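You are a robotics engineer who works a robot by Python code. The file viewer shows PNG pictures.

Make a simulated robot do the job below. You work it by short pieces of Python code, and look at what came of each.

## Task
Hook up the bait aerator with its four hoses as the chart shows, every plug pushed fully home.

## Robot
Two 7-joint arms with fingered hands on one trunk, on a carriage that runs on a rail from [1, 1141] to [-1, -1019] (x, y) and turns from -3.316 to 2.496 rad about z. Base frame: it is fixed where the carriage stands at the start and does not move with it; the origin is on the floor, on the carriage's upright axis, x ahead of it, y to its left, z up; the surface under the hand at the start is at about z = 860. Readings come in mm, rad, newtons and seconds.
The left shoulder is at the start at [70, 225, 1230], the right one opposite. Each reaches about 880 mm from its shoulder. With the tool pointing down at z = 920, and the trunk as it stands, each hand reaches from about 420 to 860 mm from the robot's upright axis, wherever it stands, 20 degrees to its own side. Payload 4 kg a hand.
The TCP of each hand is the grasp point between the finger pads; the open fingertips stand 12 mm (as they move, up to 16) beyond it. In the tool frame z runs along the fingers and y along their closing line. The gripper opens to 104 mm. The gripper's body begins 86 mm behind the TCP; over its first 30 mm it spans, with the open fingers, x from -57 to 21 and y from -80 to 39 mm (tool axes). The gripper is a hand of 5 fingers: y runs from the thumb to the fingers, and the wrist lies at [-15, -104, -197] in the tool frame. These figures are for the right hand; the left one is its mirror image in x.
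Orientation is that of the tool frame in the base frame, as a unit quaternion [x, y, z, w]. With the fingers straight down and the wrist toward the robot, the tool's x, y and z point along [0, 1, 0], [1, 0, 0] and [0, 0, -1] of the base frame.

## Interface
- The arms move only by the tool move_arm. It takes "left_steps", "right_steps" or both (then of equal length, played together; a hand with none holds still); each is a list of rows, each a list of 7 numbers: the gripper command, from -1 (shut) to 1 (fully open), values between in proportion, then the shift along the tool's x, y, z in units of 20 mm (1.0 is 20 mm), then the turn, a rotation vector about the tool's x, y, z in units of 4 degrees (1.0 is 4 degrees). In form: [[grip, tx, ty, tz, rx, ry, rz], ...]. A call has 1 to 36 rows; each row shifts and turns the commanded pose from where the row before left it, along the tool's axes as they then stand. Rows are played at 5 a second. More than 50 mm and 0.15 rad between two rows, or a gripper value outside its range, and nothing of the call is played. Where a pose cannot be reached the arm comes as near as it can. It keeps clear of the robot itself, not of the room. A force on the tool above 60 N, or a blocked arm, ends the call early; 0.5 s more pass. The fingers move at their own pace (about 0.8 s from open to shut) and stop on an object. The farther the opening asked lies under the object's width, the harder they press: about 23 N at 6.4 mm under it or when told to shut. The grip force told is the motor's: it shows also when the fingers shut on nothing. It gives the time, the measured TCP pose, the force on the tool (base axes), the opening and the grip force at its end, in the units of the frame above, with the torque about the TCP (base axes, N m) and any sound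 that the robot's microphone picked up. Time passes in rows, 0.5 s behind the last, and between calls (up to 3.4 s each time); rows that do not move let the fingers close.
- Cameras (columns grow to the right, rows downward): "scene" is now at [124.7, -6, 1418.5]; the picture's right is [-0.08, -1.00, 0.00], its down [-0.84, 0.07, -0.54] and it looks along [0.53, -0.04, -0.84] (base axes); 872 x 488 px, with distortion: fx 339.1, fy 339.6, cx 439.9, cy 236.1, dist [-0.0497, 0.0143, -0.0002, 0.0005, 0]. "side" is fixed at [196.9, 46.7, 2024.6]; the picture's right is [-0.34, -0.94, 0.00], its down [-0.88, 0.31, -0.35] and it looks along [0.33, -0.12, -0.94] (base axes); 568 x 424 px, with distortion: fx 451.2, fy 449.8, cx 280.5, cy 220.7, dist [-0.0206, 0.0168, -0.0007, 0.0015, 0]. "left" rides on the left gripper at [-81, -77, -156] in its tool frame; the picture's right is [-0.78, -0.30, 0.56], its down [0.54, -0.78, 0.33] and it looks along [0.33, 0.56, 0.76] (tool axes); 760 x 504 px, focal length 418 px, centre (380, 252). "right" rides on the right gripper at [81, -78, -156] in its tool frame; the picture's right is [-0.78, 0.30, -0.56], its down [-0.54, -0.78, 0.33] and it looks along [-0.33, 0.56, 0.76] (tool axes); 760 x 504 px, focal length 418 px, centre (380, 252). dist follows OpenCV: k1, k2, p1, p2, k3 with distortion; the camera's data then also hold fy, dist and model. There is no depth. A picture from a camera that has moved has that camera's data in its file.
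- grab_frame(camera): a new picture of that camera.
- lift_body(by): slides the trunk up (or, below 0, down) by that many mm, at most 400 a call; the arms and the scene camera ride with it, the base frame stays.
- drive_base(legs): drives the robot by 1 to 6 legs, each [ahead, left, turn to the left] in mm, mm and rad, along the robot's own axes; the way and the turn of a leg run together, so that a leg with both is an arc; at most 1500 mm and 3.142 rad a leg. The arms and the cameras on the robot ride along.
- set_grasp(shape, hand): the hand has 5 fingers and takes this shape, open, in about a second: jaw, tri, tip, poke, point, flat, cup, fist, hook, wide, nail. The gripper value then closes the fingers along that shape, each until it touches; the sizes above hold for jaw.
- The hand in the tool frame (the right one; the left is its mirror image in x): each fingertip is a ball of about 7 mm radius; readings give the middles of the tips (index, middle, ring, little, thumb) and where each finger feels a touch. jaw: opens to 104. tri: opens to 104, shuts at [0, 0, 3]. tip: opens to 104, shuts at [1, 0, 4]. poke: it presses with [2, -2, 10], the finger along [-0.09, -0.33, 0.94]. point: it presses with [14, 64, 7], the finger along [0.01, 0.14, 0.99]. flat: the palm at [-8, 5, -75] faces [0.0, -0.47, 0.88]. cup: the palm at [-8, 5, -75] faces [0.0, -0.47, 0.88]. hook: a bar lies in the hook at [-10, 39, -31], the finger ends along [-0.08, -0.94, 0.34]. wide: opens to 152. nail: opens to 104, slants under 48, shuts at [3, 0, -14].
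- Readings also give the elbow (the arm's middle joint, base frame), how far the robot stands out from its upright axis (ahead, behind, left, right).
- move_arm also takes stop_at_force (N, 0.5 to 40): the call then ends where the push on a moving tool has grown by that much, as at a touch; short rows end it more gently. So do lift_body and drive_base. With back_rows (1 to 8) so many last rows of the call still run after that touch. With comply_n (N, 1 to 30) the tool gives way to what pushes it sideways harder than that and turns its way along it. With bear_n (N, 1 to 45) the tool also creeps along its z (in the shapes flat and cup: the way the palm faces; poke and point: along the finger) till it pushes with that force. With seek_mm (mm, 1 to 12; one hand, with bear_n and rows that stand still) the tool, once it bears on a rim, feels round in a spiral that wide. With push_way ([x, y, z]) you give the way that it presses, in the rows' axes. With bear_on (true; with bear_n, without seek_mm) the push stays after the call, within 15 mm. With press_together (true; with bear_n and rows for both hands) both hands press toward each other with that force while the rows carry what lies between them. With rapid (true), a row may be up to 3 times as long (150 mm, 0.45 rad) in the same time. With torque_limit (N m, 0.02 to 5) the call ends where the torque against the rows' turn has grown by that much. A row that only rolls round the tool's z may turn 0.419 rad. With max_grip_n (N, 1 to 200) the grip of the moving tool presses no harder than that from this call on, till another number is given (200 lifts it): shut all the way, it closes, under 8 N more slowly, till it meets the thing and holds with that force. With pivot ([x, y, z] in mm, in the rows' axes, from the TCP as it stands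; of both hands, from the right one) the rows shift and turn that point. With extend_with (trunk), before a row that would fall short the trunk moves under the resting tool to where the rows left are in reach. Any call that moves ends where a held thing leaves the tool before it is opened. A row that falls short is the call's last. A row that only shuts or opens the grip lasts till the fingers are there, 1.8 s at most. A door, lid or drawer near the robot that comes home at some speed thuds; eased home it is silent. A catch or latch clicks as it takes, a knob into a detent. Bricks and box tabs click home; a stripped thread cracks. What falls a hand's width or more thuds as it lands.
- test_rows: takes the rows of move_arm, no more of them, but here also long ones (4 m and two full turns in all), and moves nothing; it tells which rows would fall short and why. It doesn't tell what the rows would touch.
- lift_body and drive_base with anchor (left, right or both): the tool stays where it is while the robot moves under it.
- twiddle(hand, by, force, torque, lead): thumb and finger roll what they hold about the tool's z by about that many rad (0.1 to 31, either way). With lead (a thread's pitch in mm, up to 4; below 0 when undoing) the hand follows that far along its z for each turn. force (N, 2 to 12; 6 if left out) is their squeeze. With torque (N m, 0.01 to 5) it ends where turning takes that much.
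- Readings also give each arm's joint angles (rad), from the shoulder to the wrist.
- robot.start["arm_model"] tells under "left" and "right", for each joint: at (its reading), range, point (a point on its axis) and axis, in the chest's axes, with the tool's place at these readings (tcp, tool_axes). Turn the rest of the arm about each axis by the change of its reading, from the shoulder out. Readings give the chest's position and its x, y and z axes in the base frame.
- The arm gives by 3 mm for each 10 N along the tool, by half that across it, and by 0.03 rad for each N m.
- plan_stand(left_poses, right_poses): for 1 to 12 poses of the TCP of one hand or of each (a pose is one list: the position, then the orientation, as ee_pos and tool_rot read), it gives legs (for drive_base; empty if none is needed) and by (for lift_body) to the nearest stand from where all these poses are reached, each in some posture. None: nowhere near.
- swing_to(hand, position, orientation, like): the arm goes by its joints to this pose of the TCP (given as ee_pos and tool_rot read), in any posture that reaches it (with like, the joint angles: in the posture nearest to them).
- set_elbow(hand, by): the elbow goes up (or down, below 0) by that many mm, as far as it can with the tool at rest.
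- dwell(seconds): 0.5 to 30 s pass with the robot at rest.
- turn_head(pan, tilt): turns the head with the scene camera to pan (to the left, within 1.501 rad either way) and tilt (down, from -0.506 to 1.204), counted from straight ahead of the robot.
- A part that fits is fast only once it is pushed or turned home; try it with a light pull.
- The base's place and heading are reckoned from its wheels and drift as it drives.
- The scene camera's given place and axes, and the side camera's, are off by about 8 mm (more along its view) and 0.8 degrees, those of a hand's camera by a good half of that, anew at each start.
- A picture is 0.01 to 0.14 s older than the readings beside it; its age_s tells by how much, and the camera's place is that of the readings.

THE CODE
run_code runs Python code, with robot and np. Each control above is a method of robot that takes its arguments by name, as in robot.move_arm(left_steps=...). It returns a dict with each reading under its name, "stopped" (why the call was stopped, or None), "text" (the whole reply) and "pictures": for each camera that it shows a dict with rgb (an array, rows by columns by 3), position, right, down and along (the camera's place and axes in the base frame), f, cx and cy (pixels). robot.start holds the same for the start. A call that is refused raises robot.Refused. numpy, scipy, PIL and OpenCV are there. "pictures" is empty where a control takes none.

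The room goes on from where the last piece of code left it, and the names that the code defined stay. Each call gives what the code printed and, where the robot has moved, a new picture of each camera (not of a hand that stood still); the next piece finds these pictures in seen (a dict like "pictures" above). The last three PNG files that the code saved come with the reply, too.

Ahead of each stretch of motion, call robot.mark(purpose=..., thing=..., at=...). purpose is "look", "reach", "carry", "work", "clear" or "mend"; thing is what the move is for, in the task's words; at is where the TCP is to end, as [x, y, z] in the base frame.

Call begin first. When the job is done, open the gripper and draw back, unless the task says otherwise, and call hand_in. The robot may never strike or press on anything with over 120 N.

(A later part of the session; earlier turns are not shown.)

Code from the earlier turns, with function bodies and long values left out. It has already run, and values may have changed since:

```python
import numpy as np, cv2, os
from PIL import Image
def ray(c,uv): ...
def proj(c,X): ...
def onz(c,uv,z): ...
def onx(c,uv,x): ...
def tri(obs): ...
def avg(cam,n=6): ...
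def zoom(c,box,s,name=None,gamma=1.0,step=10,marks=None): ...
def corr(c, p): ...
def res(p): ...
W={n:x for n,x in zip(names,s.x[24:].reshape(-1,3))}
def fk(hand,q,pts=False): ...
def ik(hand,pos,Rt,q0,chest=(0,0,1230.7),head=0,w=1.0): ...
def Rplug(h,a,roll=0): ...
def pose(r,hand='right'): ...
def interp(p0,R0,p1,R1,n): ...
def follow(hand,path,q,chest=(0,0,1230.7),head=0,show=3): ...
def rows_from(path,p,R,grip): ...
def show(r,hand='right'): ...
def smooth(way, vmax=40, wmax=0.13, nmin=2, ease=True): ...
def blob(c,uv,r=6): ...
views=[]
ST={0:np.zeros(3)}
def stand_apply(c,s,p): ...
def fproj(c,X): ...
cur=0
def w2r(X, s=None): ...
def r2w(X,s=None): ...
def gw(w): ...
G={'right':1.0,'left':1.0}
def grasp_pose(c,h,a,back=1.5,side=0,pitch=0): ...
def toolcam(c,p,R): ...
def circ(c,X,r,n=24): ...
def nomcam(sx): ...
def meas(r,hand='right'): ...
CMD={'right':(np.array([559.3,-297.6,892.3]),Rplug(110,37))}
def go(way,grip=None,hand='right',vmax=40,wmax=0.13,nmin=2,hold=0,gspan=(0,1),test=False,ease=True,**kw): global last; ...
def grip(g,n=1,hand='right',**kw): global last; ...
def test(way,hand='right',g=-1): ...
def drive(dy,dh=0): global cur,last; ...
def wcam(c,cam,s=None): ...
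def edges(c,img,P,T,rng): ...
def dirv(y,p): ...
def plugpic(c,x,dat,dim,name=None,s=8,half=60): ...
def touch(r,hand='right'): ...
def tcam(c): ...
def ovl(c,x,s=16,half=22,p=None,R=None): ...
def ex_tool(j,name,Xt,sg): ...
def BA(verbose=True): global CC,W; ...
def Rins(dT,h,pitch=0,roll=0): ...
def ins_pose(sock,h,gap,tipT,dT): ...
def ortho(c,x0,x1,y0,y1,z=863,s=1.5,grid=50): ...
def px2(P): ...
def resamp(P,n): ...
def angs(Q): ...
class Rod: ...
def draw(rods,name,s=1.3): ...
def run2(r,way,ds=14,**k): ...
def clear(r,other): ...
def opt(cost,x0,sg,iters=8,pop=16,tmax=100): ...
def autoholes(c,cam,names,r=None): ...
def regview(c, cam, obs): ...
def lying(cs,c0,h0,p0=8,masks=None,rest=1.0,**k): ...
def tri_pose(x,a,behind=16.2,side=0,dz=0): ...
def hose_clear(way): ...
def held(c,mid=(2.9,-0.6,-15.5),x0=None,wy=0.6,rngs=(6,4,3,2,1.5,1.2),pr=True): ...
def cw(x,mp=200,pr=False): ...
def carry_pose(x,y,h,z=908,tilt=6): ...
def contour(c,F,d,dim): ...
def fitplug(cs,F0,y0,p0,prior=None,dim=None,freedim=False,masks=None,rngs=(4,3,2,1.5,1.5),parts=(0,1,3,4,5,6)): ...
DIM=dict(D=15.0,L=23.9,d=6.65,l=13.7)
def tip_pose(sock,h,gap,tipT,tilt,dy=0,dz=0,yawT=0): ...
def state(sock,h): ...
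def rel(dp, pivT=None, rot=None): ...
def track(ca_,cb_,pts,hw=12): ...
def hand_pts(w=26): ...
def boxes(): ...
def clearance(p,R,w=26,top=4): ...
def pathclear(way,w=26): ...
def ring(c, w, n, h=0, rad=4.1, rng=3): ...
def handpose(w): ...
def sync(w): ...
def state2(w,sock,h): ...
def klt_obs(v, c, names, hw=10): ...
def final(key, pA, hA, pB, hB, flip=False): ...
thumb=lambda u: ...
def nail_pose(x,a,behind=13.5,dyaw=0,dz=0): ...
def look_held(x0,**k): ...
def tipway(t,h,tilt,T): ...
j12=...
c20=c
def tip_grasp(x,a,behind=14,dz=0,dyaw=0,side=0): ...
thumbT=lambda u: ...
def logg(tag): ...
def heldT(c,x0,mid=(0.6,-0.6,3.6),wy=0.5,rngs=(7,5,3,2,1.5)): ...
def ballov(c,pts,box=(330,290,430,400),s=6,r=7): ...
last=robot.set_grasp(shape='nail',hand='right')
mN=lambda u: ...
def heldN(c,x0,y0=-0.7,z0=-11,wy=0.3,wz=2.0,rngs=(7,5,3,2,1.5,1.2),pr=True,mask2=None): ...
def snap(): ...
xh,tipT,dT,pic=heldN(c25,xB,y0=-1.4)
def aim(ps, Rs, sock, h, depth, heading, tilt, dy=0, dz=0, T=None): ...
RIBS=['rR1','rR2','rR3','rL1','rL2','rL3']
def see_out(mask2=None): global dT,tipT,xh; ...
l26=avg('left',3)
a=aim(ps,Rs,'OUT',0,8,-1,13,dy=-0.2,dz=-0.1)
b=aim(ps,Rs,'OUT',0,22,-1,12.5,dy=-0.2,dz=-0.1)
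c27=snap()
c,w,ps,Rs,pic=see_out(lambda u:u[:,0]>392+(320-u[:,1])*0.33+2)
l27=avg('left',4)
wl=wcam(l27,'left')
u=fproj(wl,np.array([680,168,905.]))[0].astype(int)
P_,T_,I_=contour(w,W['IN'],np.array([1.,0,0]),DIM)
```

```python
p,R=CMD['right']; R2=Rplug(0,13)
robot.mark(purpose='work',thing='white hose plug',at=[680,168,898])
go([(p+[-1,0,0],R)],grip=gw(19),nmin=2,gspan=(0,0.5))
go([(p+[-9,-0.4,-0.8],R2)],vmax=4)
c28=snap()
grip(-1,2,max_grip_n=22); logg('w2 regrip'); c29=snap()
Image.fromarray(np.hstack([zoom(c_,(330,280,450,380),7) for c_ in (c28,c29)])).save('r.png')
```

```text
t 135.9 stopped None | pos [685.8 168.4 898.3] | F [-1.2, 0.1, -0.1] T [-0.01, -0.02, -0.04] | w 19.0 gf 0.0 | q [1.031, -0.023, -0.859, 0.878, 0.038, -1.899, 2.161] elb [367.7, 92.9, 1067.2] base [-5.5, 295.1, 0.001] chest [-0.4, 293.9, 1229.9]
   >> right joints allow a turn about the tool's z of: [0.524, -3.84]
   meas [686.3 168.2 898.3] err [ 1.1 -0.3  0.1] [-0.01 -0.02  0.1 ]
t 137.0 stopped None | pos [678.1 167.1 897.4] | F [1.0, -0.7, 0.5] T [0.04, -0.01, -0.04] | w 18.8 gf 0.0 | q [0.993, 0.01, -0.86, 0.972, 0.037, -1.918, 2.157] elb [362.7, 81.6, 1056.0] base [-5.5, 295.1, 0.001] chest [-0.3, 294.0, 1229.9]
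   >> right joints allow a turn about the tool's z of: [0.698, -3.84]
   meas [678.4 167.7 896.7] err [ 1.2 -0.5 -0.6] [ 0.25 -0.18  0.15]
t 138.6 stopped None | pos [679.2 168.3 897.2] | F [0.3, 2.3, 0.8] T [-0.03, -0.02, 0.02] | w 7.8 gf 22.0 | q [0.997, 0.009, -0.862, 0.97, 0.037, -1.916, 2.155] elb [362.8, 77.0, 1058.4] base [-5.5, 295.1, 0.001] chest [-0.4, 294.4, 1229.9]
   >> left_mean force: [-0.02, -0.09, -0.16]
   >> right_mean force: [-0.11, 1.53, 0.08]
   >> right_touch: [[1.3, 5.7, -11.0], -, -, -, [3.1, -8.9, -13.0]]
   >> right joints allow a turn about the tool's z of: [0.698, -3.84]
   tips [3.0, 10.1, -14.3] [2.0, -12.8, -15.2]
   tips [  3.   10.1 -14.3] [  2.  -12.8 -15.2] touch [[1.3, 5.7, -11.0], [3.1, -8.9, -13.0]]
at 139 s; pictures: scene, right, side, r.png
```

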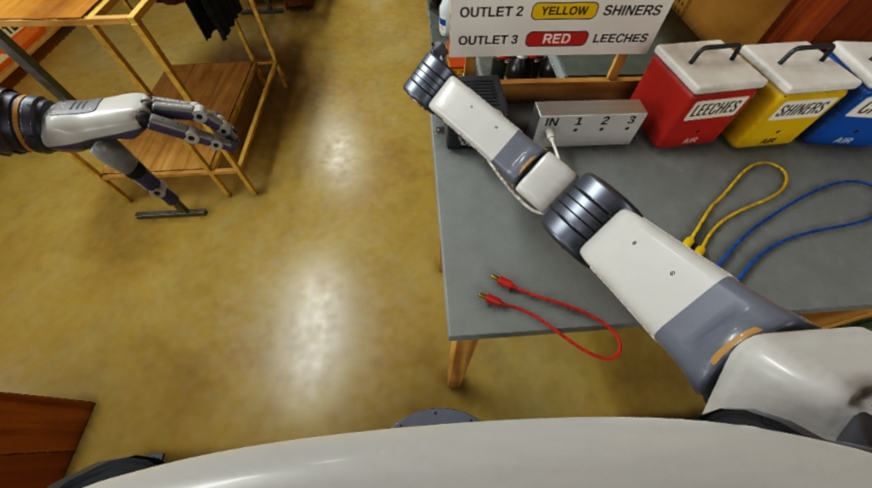

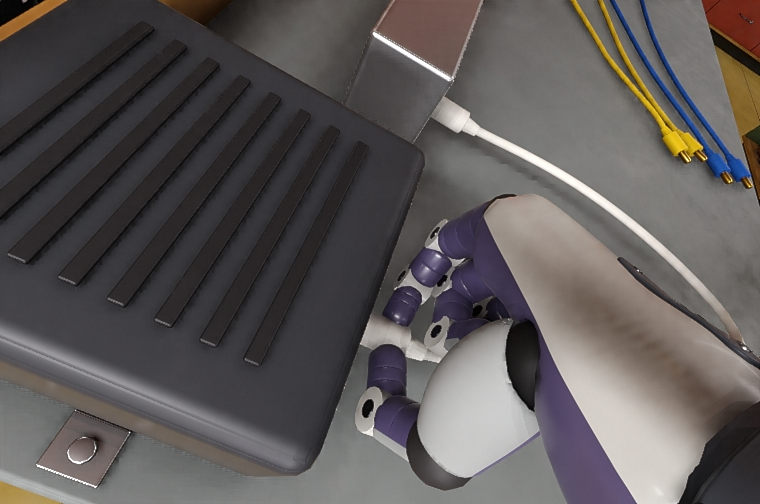

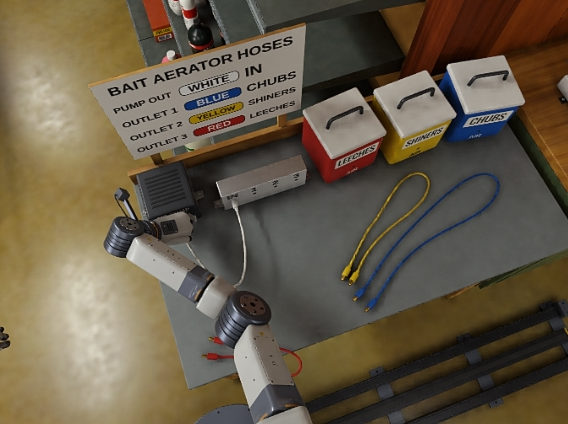

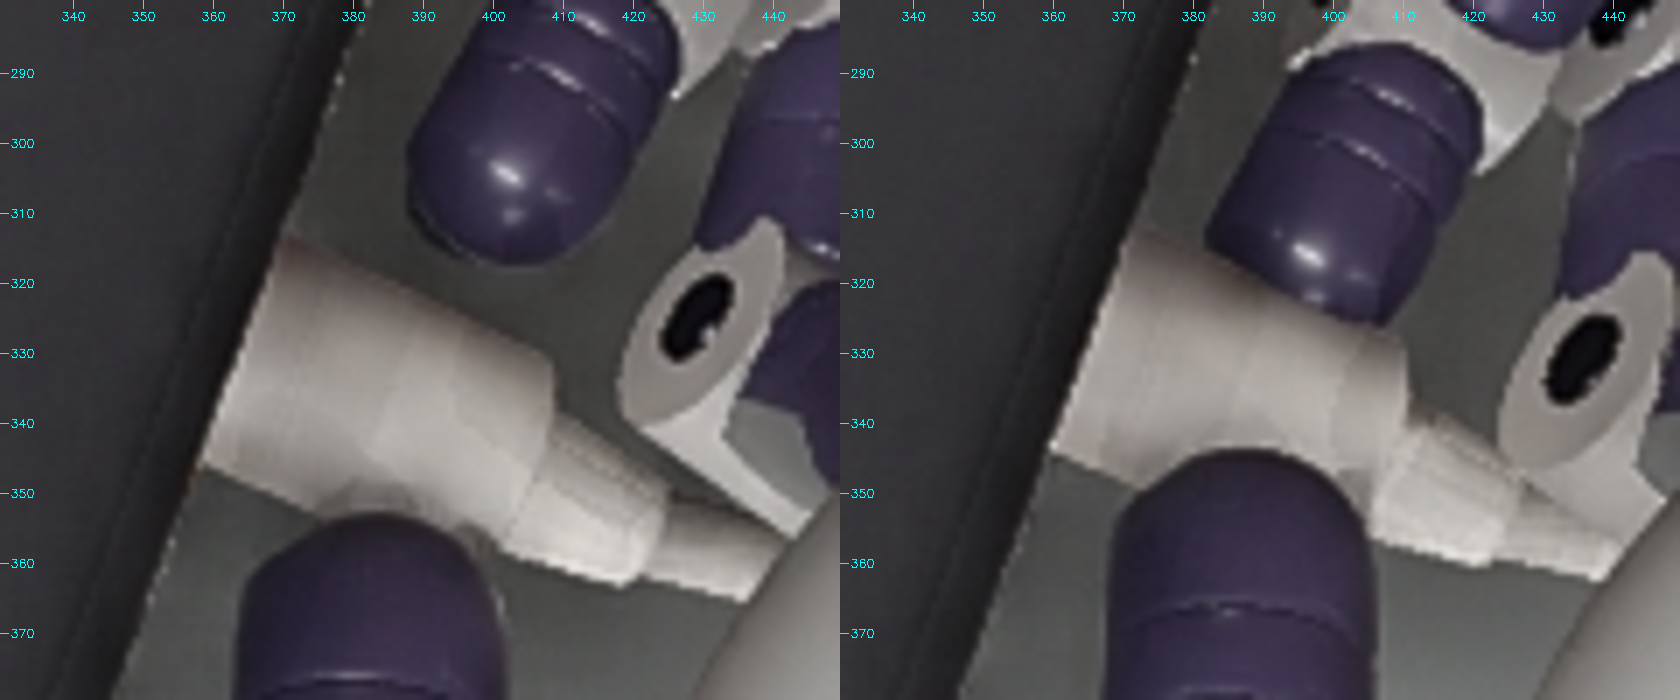

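```python
def inhole(w,sock,h,depth0,mask,wp=0.06):
    n=dirv(np.radians(h),0); l=np.cross([0,0,1],n)
    def prior(x):
        d=dirv(*x[3:5]); s=((W[sock]-x[:3])@n)/(d@n)+3; v=x[:3]+s*d-W[sock]
        return np.array([v@l/0.3,v[2]/0.3,(x[3]-np.radians(h))/wp,x[4]/wp])
    x,dat,dm=fitplug([w],W[sock]-(DIM['l']-depth0)*n,np.radians(h),0,prior=prior,masks=[mask],rngs=(5,3,2,1.5,1.2))
    print('gap to the face %.1f'%((W[sock]-x[:3])@n),'heading,pitch',np.degrees(x[3:5]).round(1))
    return x,plugpic(w,x,dat[0],dm)
w28=regview(c28,'right',klt_obs(views[j12],c28,RIBS))
x,pic=inhole(w28,'OUT',0,10,lambda u:(u[:,0]>373+(312-u[:,1])*0.36)&((u[:,0]-383)**2+(u[:,1]-371)**2>21**2)); Image.fromarray(pic).save('p.png')
print(handpose(w28)[0])
```

```text
klt {'rR1': [-0.800000011920929, 0.6000000238418579], 'rR2': [-1.2000000476837158, 1.0], 'rR3': [-0.4000000059604645, 1.2000000476837158], 'rL1': [-0.800000011920929, 4.0], 'rL2': [-1.100000023841858, 4.099999904632568], 'rL3': [-1.2000000476837158, 3.799999952316284]}
  reg right [-0.03 -0.93  0.73] [-0.12  0.03  0.14]
gap to the face 3.8 heading,pitch [0.8 3. ]
[679.   166.91 895.81]
at 139 s; pictures: p.png
```

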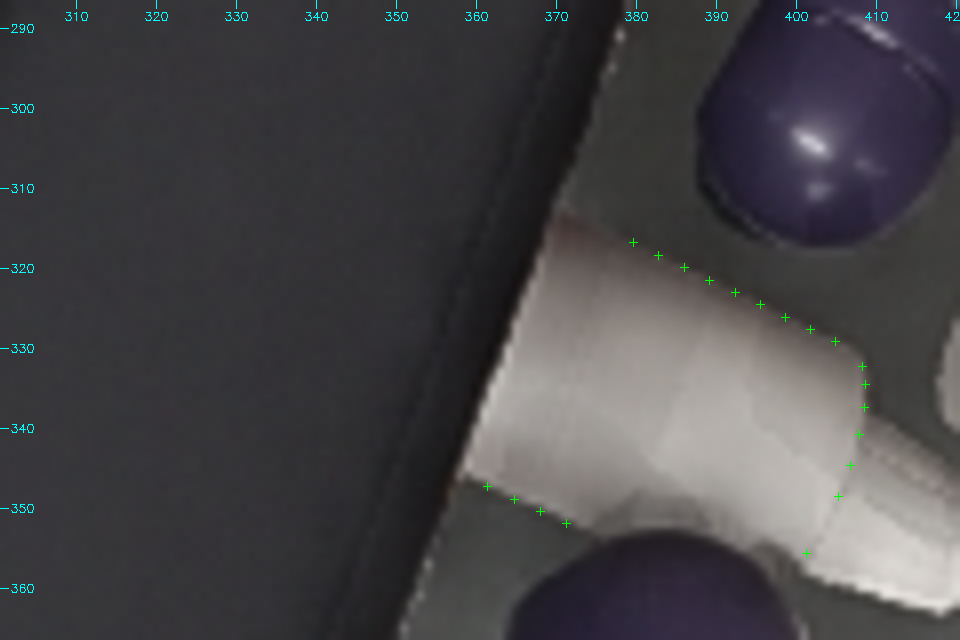

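```python
p,R=CMD['right']
robot.mark(purpose='work',thing='white hose plug',at=[683,169,898])
go([(p+[2,0.8,0.8],R),(p+[17,0.8,0.8],R)],vmax=3,stop_at_force=20); logg('w2 push2')
c30=snap(); zoom(c30,(330,280,450,380),7,'r.png')
```

```text
t 140.6 stopped stopped in row 8 (right hand): the force on the tool changed by as much as was asked; the commanded pose now lies on the row's line, as far along as the tool got | pos [683.7 168.  898.5] | F [-7.8, 1.3, 2.0] T [0.0, -0.12, 0.0] | w 7.0 gf 22.3 | q [1.011, -0.009, -0.855, 0.92, 0.03, -1.899, 2.155] elb [365.1, 85.4, 1062.6] base [-5.5, 295.1, 0.001] chest [-3.3, 295.7, 1230.1]
   >> right_touch: [[3.6, 5.3, -10.9], -, -, -, [0.0, -7.8, -12.7]]
   >> right joints allow a turn about the tool's z of: [0.524, -3.84]
   >> stopped in row 8 (right hand): the force on the tool changed by as much as was asked; the commanded pose now lies on the row's line, as far along as the tool got
   meas [684.2 167.8 897.4] err [-10.1  -1.2  -0.7] [ 0.   -0.08 -0.31]
   tips [  5.1   9.7 -13.4] [ -0.7 -13.5 -16.1] touch [[3.6, 5.3, -10.9], [0.0, -7.8, -12.7]]
at 141 s; pictures: scene, right, side, r.png
```

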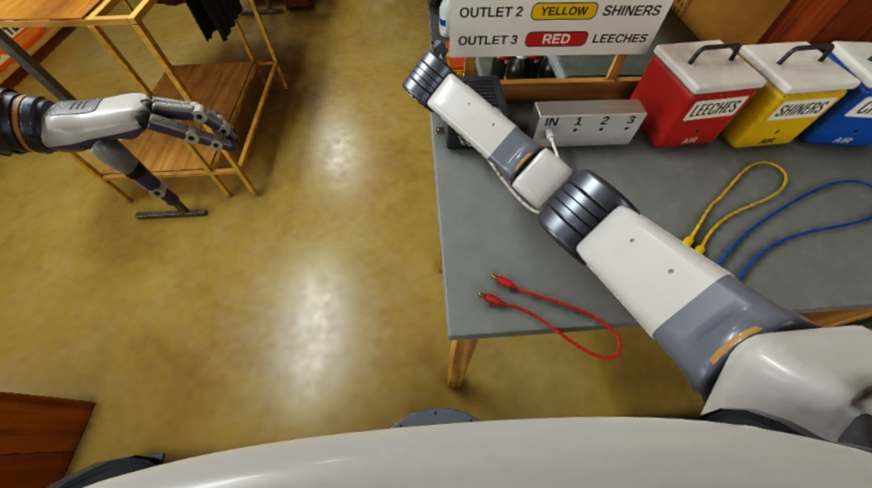

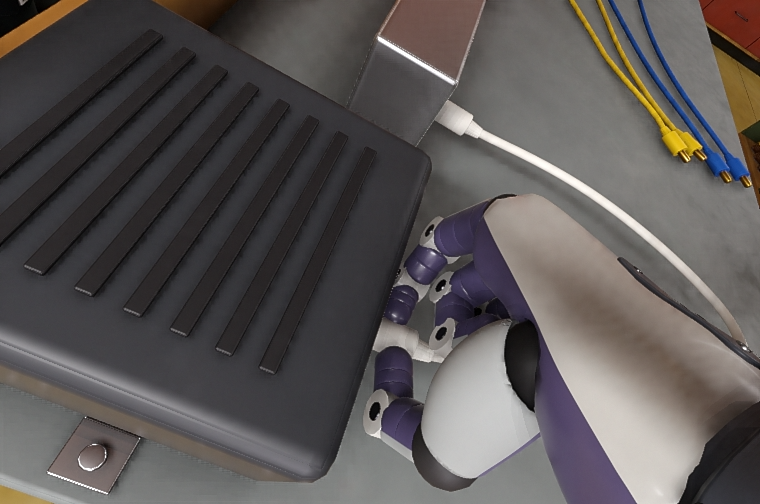

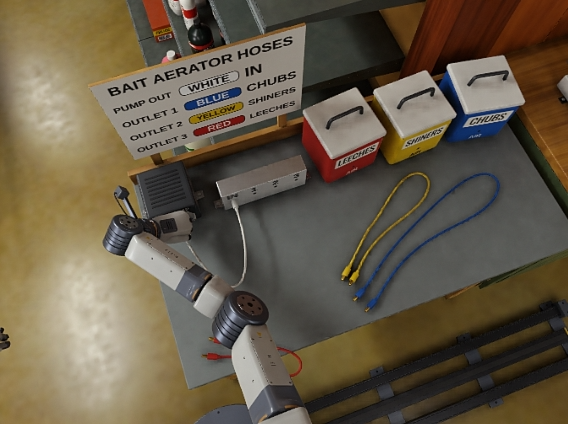

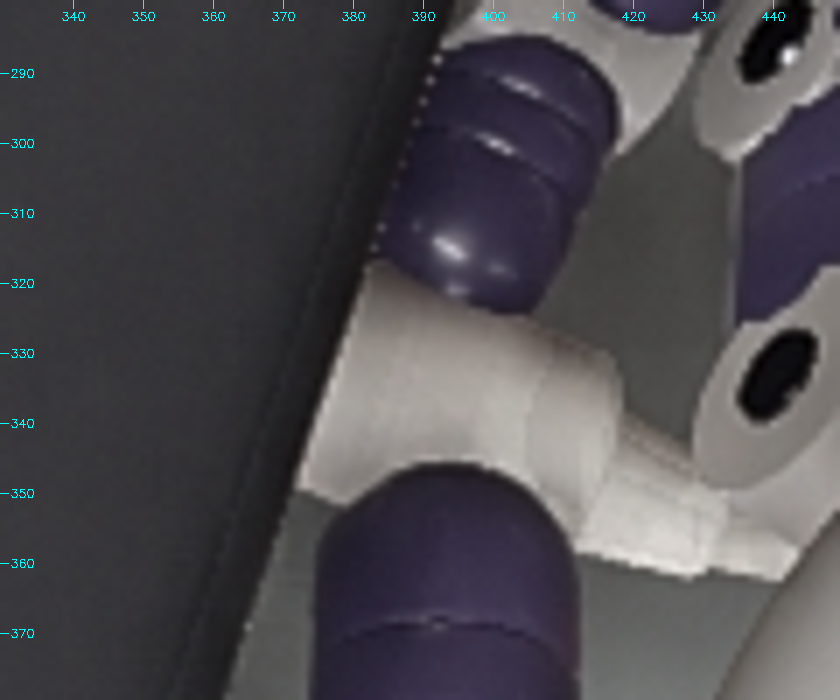

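```python
c31=avg('right',3)
pics=[]
for c_,m in [(c27,lambda u:(u[:,0]>394+(320-u[:,1])*0.33)&((u[:,0]-388)**2+(u[:,1]-365)**2>22**2)),(c29,lambda u:(u[:,0]>374+(312-u[:,1])*0.36)&((u[:,0]-387)**2+(u[:,1]-363)**2>22**2)),(c31,lambda u:(u[:,0]>385+(318-u[:,1])*0.34)&((u[:,0]-394)**2+(u[:,1]-365)**2>22**2))]:
    w=regview(c_,'right',klt_obs(views[j12],c_,RIBS)); print(handpose(w)[0])
    x,pic=inhole(w,'OUT',0,10,m); pics.append(pic)
Image.fromarray(np.vstack(pics)).save('p.png')
print(views[j12].keys(), {n:W[n].round(1) for n in RIBS})
s31=avg('scene',4); sd31=avg('side',4)
w=wcam(s31,'scene'); u=fproj(w,W['OUT'])[0].astype(int); a=zoom(s31,(u[0]-40,u[1]-30,u[0]+40,u[1]+30),10,gamma=0.7,marks=fproj(w,W['OUT']))
w=wcam(sd31,'side'); u=fproj(w,W['OUT'])[0].astype(int); b=zoom(sd31,(u[0]-40,u[1]-30,u[0]+40,u[1]+30),10,gamma=0.7,marks=fproj(w,W['OUT']))
Image.fromarray(np.hstack([a,b])).save('s.png')
zoom(c20,(200,185,260,235),16,'r.png',gamma=0.5)
```

```text
klt {'rR1': [-2.0999999046325684, -1.2999999523162842], 'rR2': [-2.299999952316284, -0.5], 'rR3': [-1.2999999523162842, 0.0], 'rL1': [-0.4000000059604645, -1.2000000476837158], 'rL2': [0.0, -1.0], 'rL3': [0.10000000149011612, -1.2000000476837158]}
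  reg right [ 0.19  0.06 -0.71] [-0.12  0.11  0.25]
[686.35 167.98 898.15]
gap to the face 4.1 heading,pitch [2.8 2.3]
klt {'rR1': [-2.200000047683716, 0.10000000149011612], 'rR2': [-2.5, 0.699999988079071], 'rR3': [-1.899999976158142, 0.8999999761581421], 'rL1': [-2.0, 2.4000000953674316], 'rL2': [-2.0, 2.5999999046325684], 'rL3': [-2.0999999046325684, 2.4000000953674316]}
  reg right [ 0.39 -0.64  0.19] [-0.13  0.07  0.2 ]
[679.47 167.69 896.81]
gap to the face 4.3 heading,pitch [2.  2.7]
klt {'rR1': [-4.199999809265137, -1.899999976158142], 'rR2': [-4.400000095367432, -1.600000023841858], 'rR3': [-3.5, -1.0], 'rL1': [-4.5, -2.0999999046325684], 'rL2': [-3.9000000953674316, -1.899999976158142], 'rL3': [-3.9000000953674316, -2.0]}
  reg right [ 1.16  0.29 -0.46] [-0.13  0.07  0.16]
[683.23 167.67 897.16]
gap to the face 3.9 heading,pitch [-1.2 -1.3]
dict_keys(['cam', 'c', 'obs', 'stand', 'd', 'cc']) {'rR1': array([727.4, 126.1, 961.5]), 'rR2': array([739.3, 126.1, 961.6]), 'rR3': array([751.5, 125.8, 961.3]), 'rL1': array([727.9, 214.5, 960.8]), 'rL2': array([739.9, 214.4, 960.7]), 'rL3': array([752. , 214.4, 960.6])}
at 141 s; pictures: p.png, s.png, r.png
```

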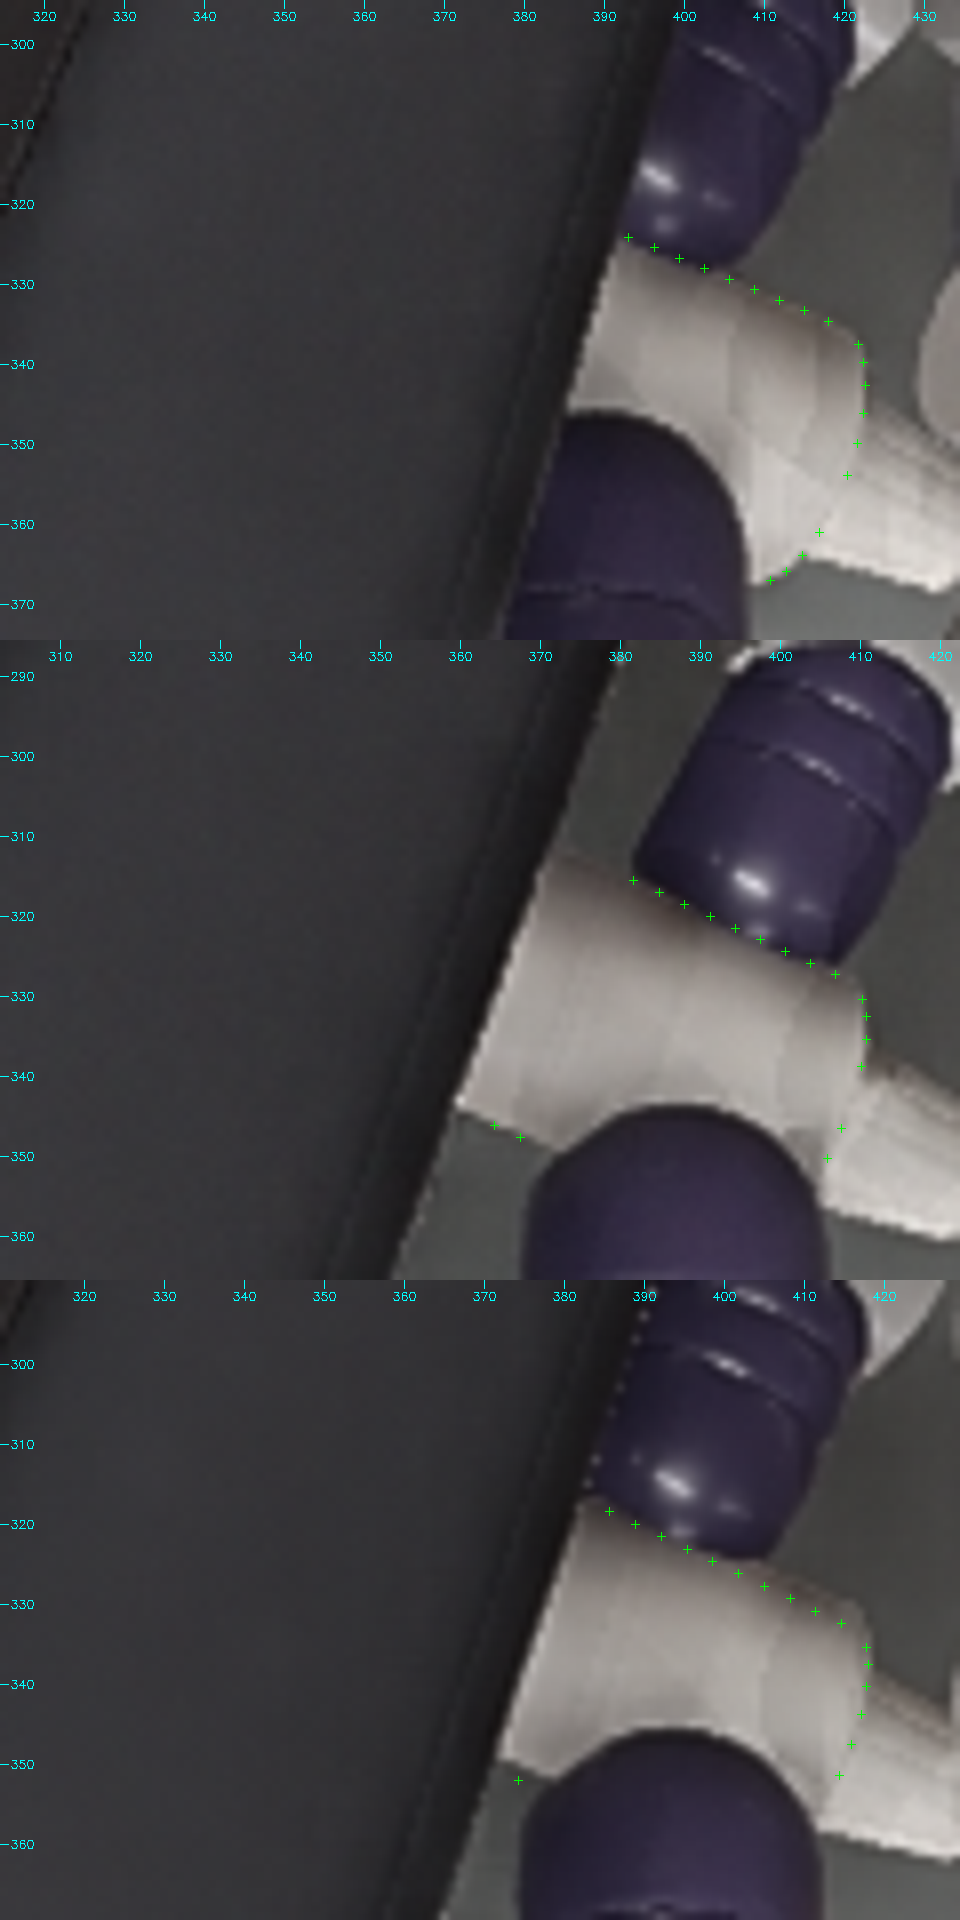

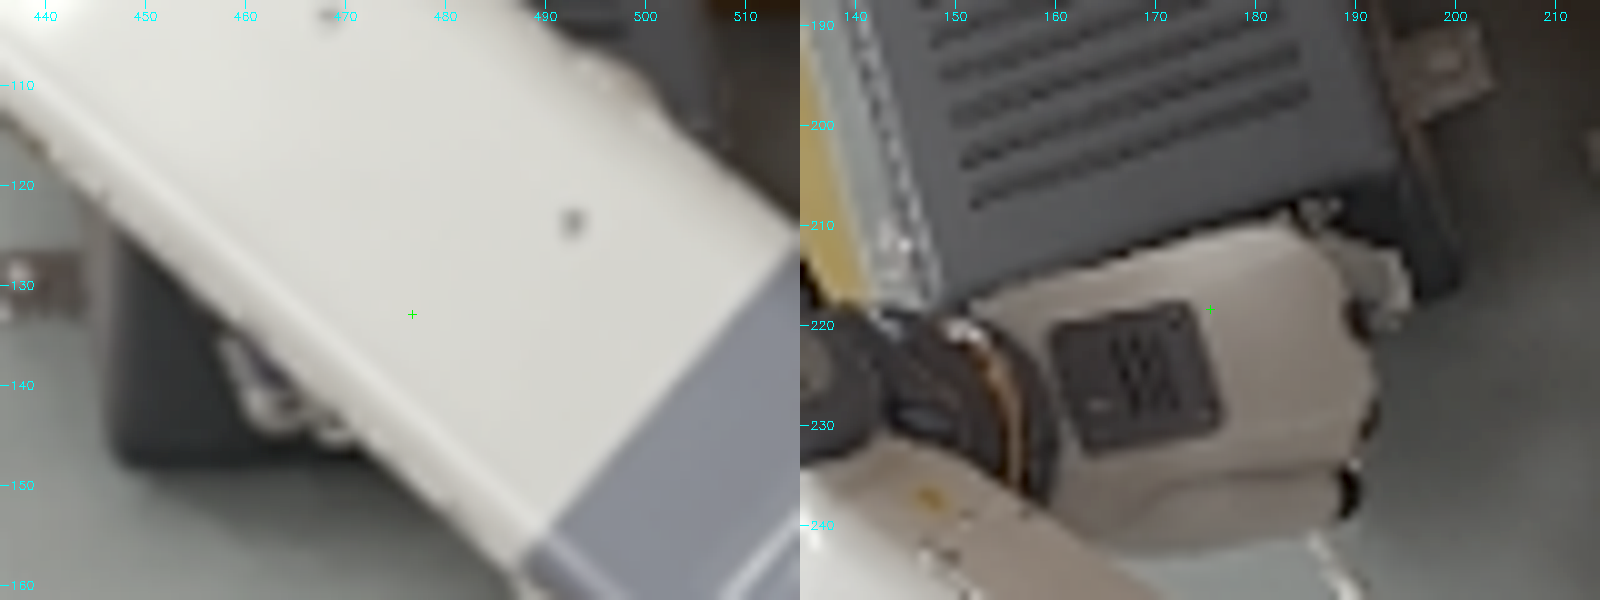

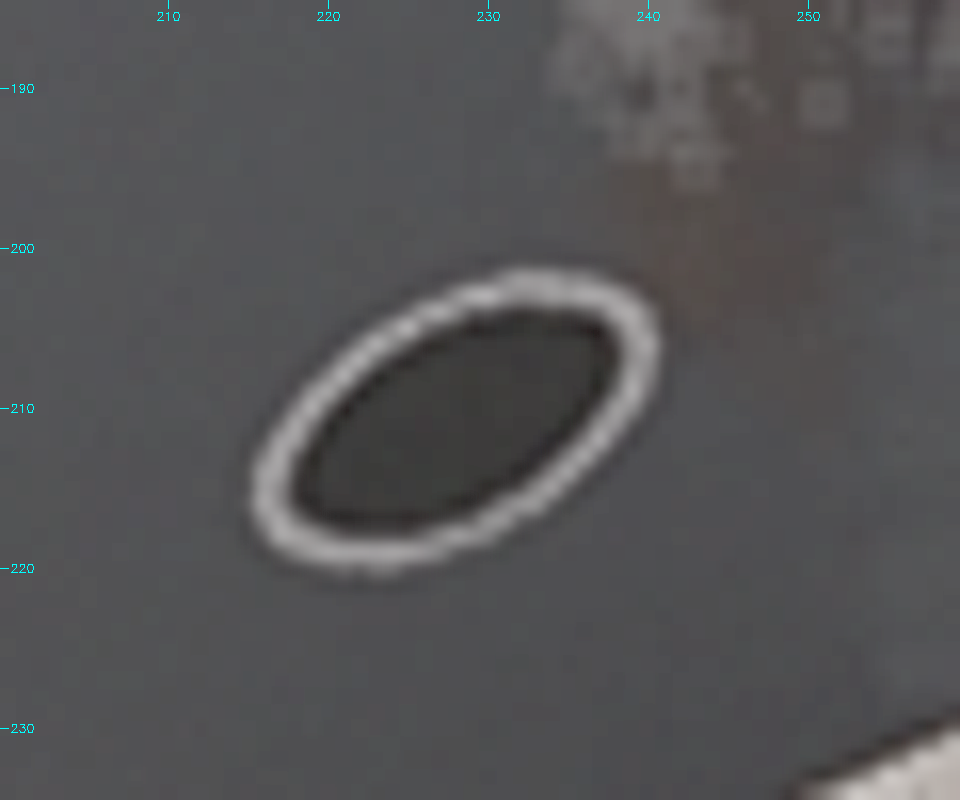

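```python
p,R=CMD['right']; R2=Rplug(-2,13)
robot.mark(purpose='work',thing='white hose plug',at=[664,168,897])
go([(p+[-3,0.3,0],R)],grip=gw(19),nmin=2,gspan=(0,0.5))
go([(np.array([662.5,168.4,896.8]),R2)],vmax=8)
c32=avg('right',2)
w32=regview(c32,'right',klt_obs(views[j12],c32,RIBS)); ps,Rs=handpose(w32); print(ps,'pads',ps+Rs@[2.8,-1.2,-14.5])
x32,pic=inhole(w32,'OUT',0,10,lambda u:((u[:,0]-383)**2+(u[:,1]-371)**2>21**2)&(u[:,0]>345)); Image.fromarray(pic).save('p.png')
zoom(c32,(310,280,450,390),8,'r.png',gamma=0.8)
```

```text
t 141.4 stopped None | pos [683.2 168.1 897.8] | F [0.9, -0.5, 0.4] T [0.01, 0.01, 0.01] | w 20.7 gf 0.1 | q [1.007, -0.003, -0.857, 0.939, 0.028, -1.904, 2.15] elb [364.0, 87.6, 1059.5] base [-5.5, 295.1, 0.001] chest [-0.2, 292.8, 1229.3]
   >> right joints allow a turn about the tool's z of: [0.524, -3.84]
   meas [683.4 168.4 897.8] err [2.2 0.2 0.4] [-0.02 -0.08  0.47]
t 142.6 stopped None | pos [665.1 168.2 897.1] | F [-0.8, -0.2, 0.6] T [-0.01, 0.01, -0.01] | w 18.8 gf 0.0 | q [0.965, 0.019, -0.85, 1.033, 0.017, -1.972, 2.182] elb [355.3, 80.8, 1045.3] base [-5.5, 295.1, 0.001] chest [-0.6, 292.9, 1229.3]
   >> right joints allow a turn about the tool's z of: [0.873, -4.189]
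   meas [665.9 167.8 896.6] err [ 3.4 -0.6 -0.2] [ 0.03 -0.19  0.54]
klt {'rR1': [-3.9000000953674316, -1.0], 'rR2': [-3.5, -0.699999988079071], 'rR3': [-3.5, -0.6000000238418579], 'rL1': [-4.300000190734863, -0.6000000238418579], 'rL2': [-4.300000190734863, -0.4000000059604645], 'rL3': [-4.199999809265137, -0.5]}
  reg right [ 1.05  0.04 -0.11] [-0.1   0.05  0.1 ]
[665.86 166.96 896.64] pads [665.31 168.16 911.39]
gap to the face 3.5 heading,pitch [1.9 0.2]
at 143 s; pictures: scene, right, side, p.png, r.png
```

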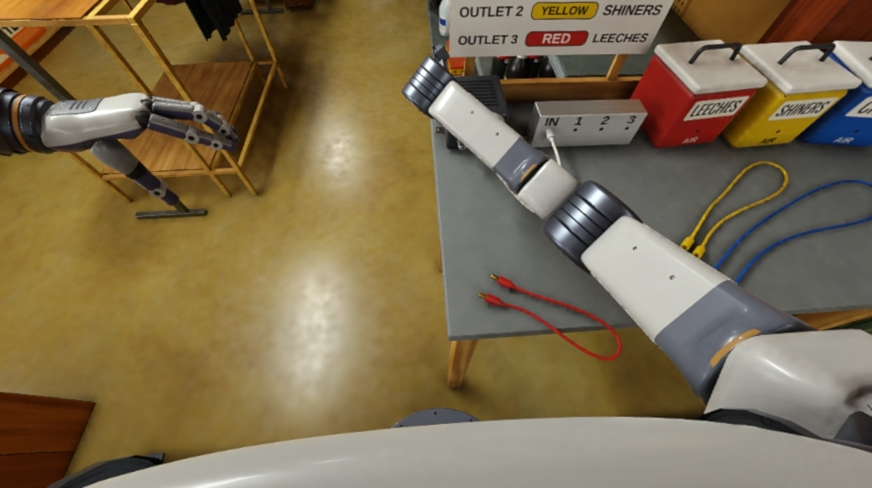

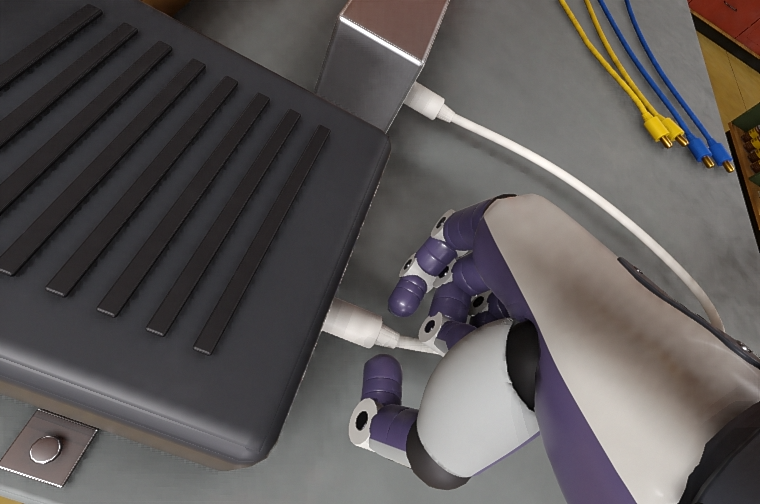

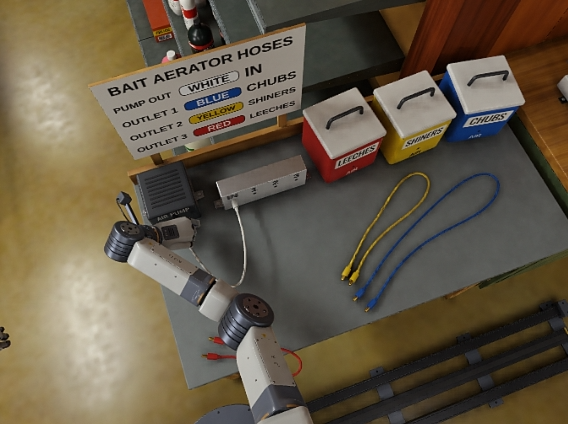

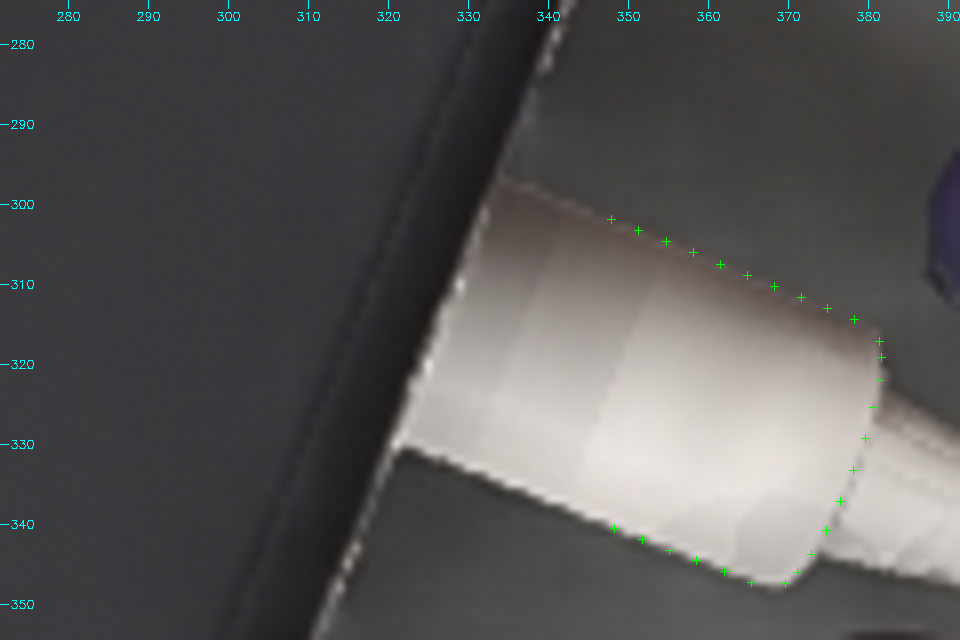

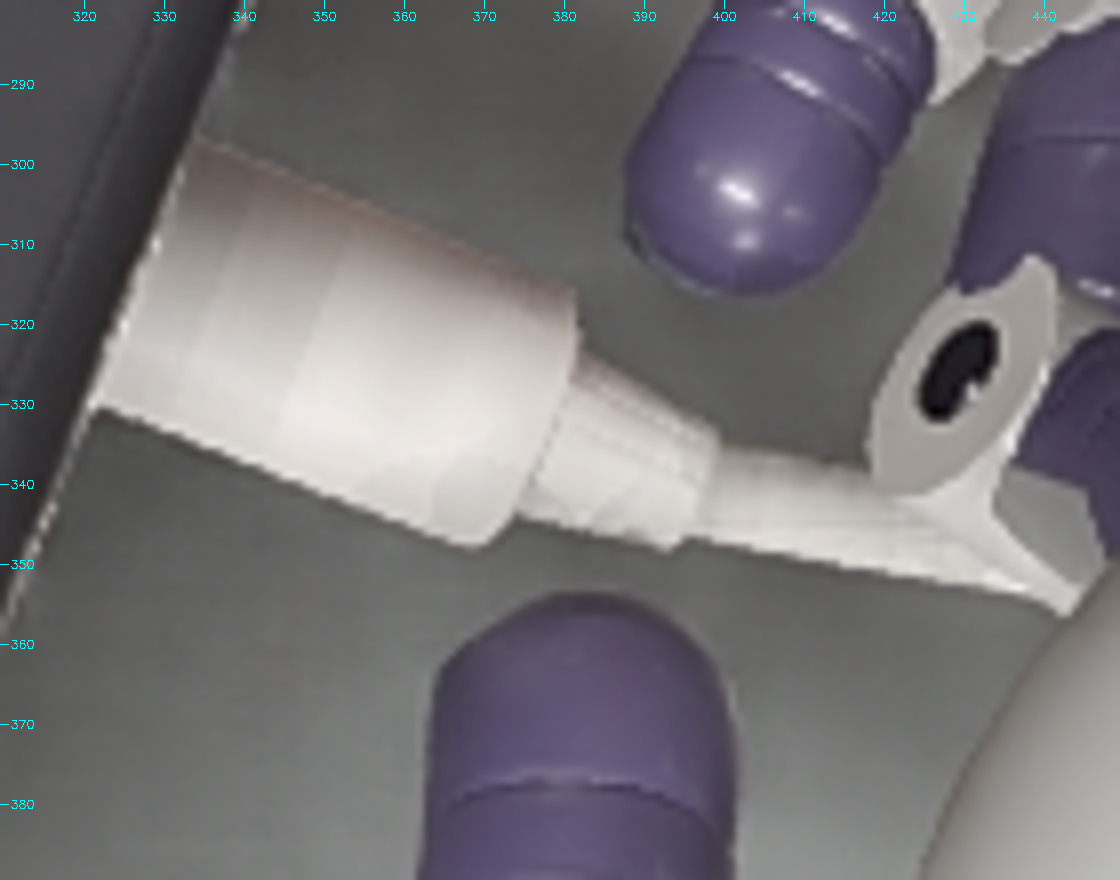

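```python
p,R=CMD['right']
go([(p+[-1.5,1.0,0.8],R)],grip=-1,nmin=2,hold=1,max_grip_n=12); logg('w2 boot'); c33=snap()
def bear(F,n,h=0,rows=None,**kw):
    global last
    p,R=CMD['right']; way=R.T@dirv(np.radians(h)-ST[cur][2],0)
    last=robot.move_arm(right_steps=rows or [[G['right'],0,0,0,0,0,0]]*n,bear_n=F,push_way=way.tolist(),**kw); show(last); CMD['right']=meas(last); print('   meas',CMD['right'][0])
if last['right_grip_width']<6.5:
    bear(20,6); logg('w2 bear20')
c34=snap()
Image.fromarray(np.hstack([zoom(c_,(330,280,450,380),7) for c_ in (c33,c34)])).save('r.png')
```

```text
t 143.7 stopped None | pos [662.3 168.6 898.6] | F [-0.9, -0.2, 0.4] T [0.0, -0.03, -0.01] | w 4.6 gf 1.7 | q [0.962, 0.019, -0.85, 1.045, 0.017, -1.983, 2.183] elb [357.4, 76.6, 1047.1] base [-5.5, 295.1, 0.001] chest [-0.7, 292.7, 1229.3]
   >> right_touch: [[3.6, 1.9, -11.0], -, -, -, [2.8, -4.1, -10.8]]
   >> right joints allow a turn about the tool's z of: [0.873, -4.189]
   meas [662.6 168.3 897.6] err [ 1.6 -1.1 -0. ] [ 0.07 -0.21  0.51]
   tips [  4.2   7.9 -13.3] [  3.1 -11.5 -15.5] touch [[3.6, 1.9, -11.0], [2.8, -4.1, -10.8]]
t 145.5 stopped None | pos [669.9 167.4 900.1] | F [-15.8, -1.2, 1.4] T [0.01, -0.1, -0.05] | w 1.4 gf 12.0 | q [0.984, 0.0, -0.845, 0.979, 0.017, -1.951, 2.175] elb [362.2, 86.0, 1054.2] base [-5.5, 295.1, 0.001] chest [-1.8, 293.6, 1230.8]
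   >> left_mean force: [-0.01, 0.14, 0.0]
   >> right_mean force: [-10.43, -1.03, 0.81]
   >> right_touch: [[7.4, 2.8, -7.4], -, -, -, [7.3, -5.8, -6.9]]
   >> right joints allow a turn about the tool's z of: [0.698, -4.014]
   >> heard: snap
   meas [669.92 168.07 899.18]
   tips [  4.2   7.  -12.5] [  1.8 -11.  -15.1] touch [[7.4, 2.8, -7.4], [7.3, -5.8, -6.9]]
at 145 s; pictures: scene, right, side, r.png
```

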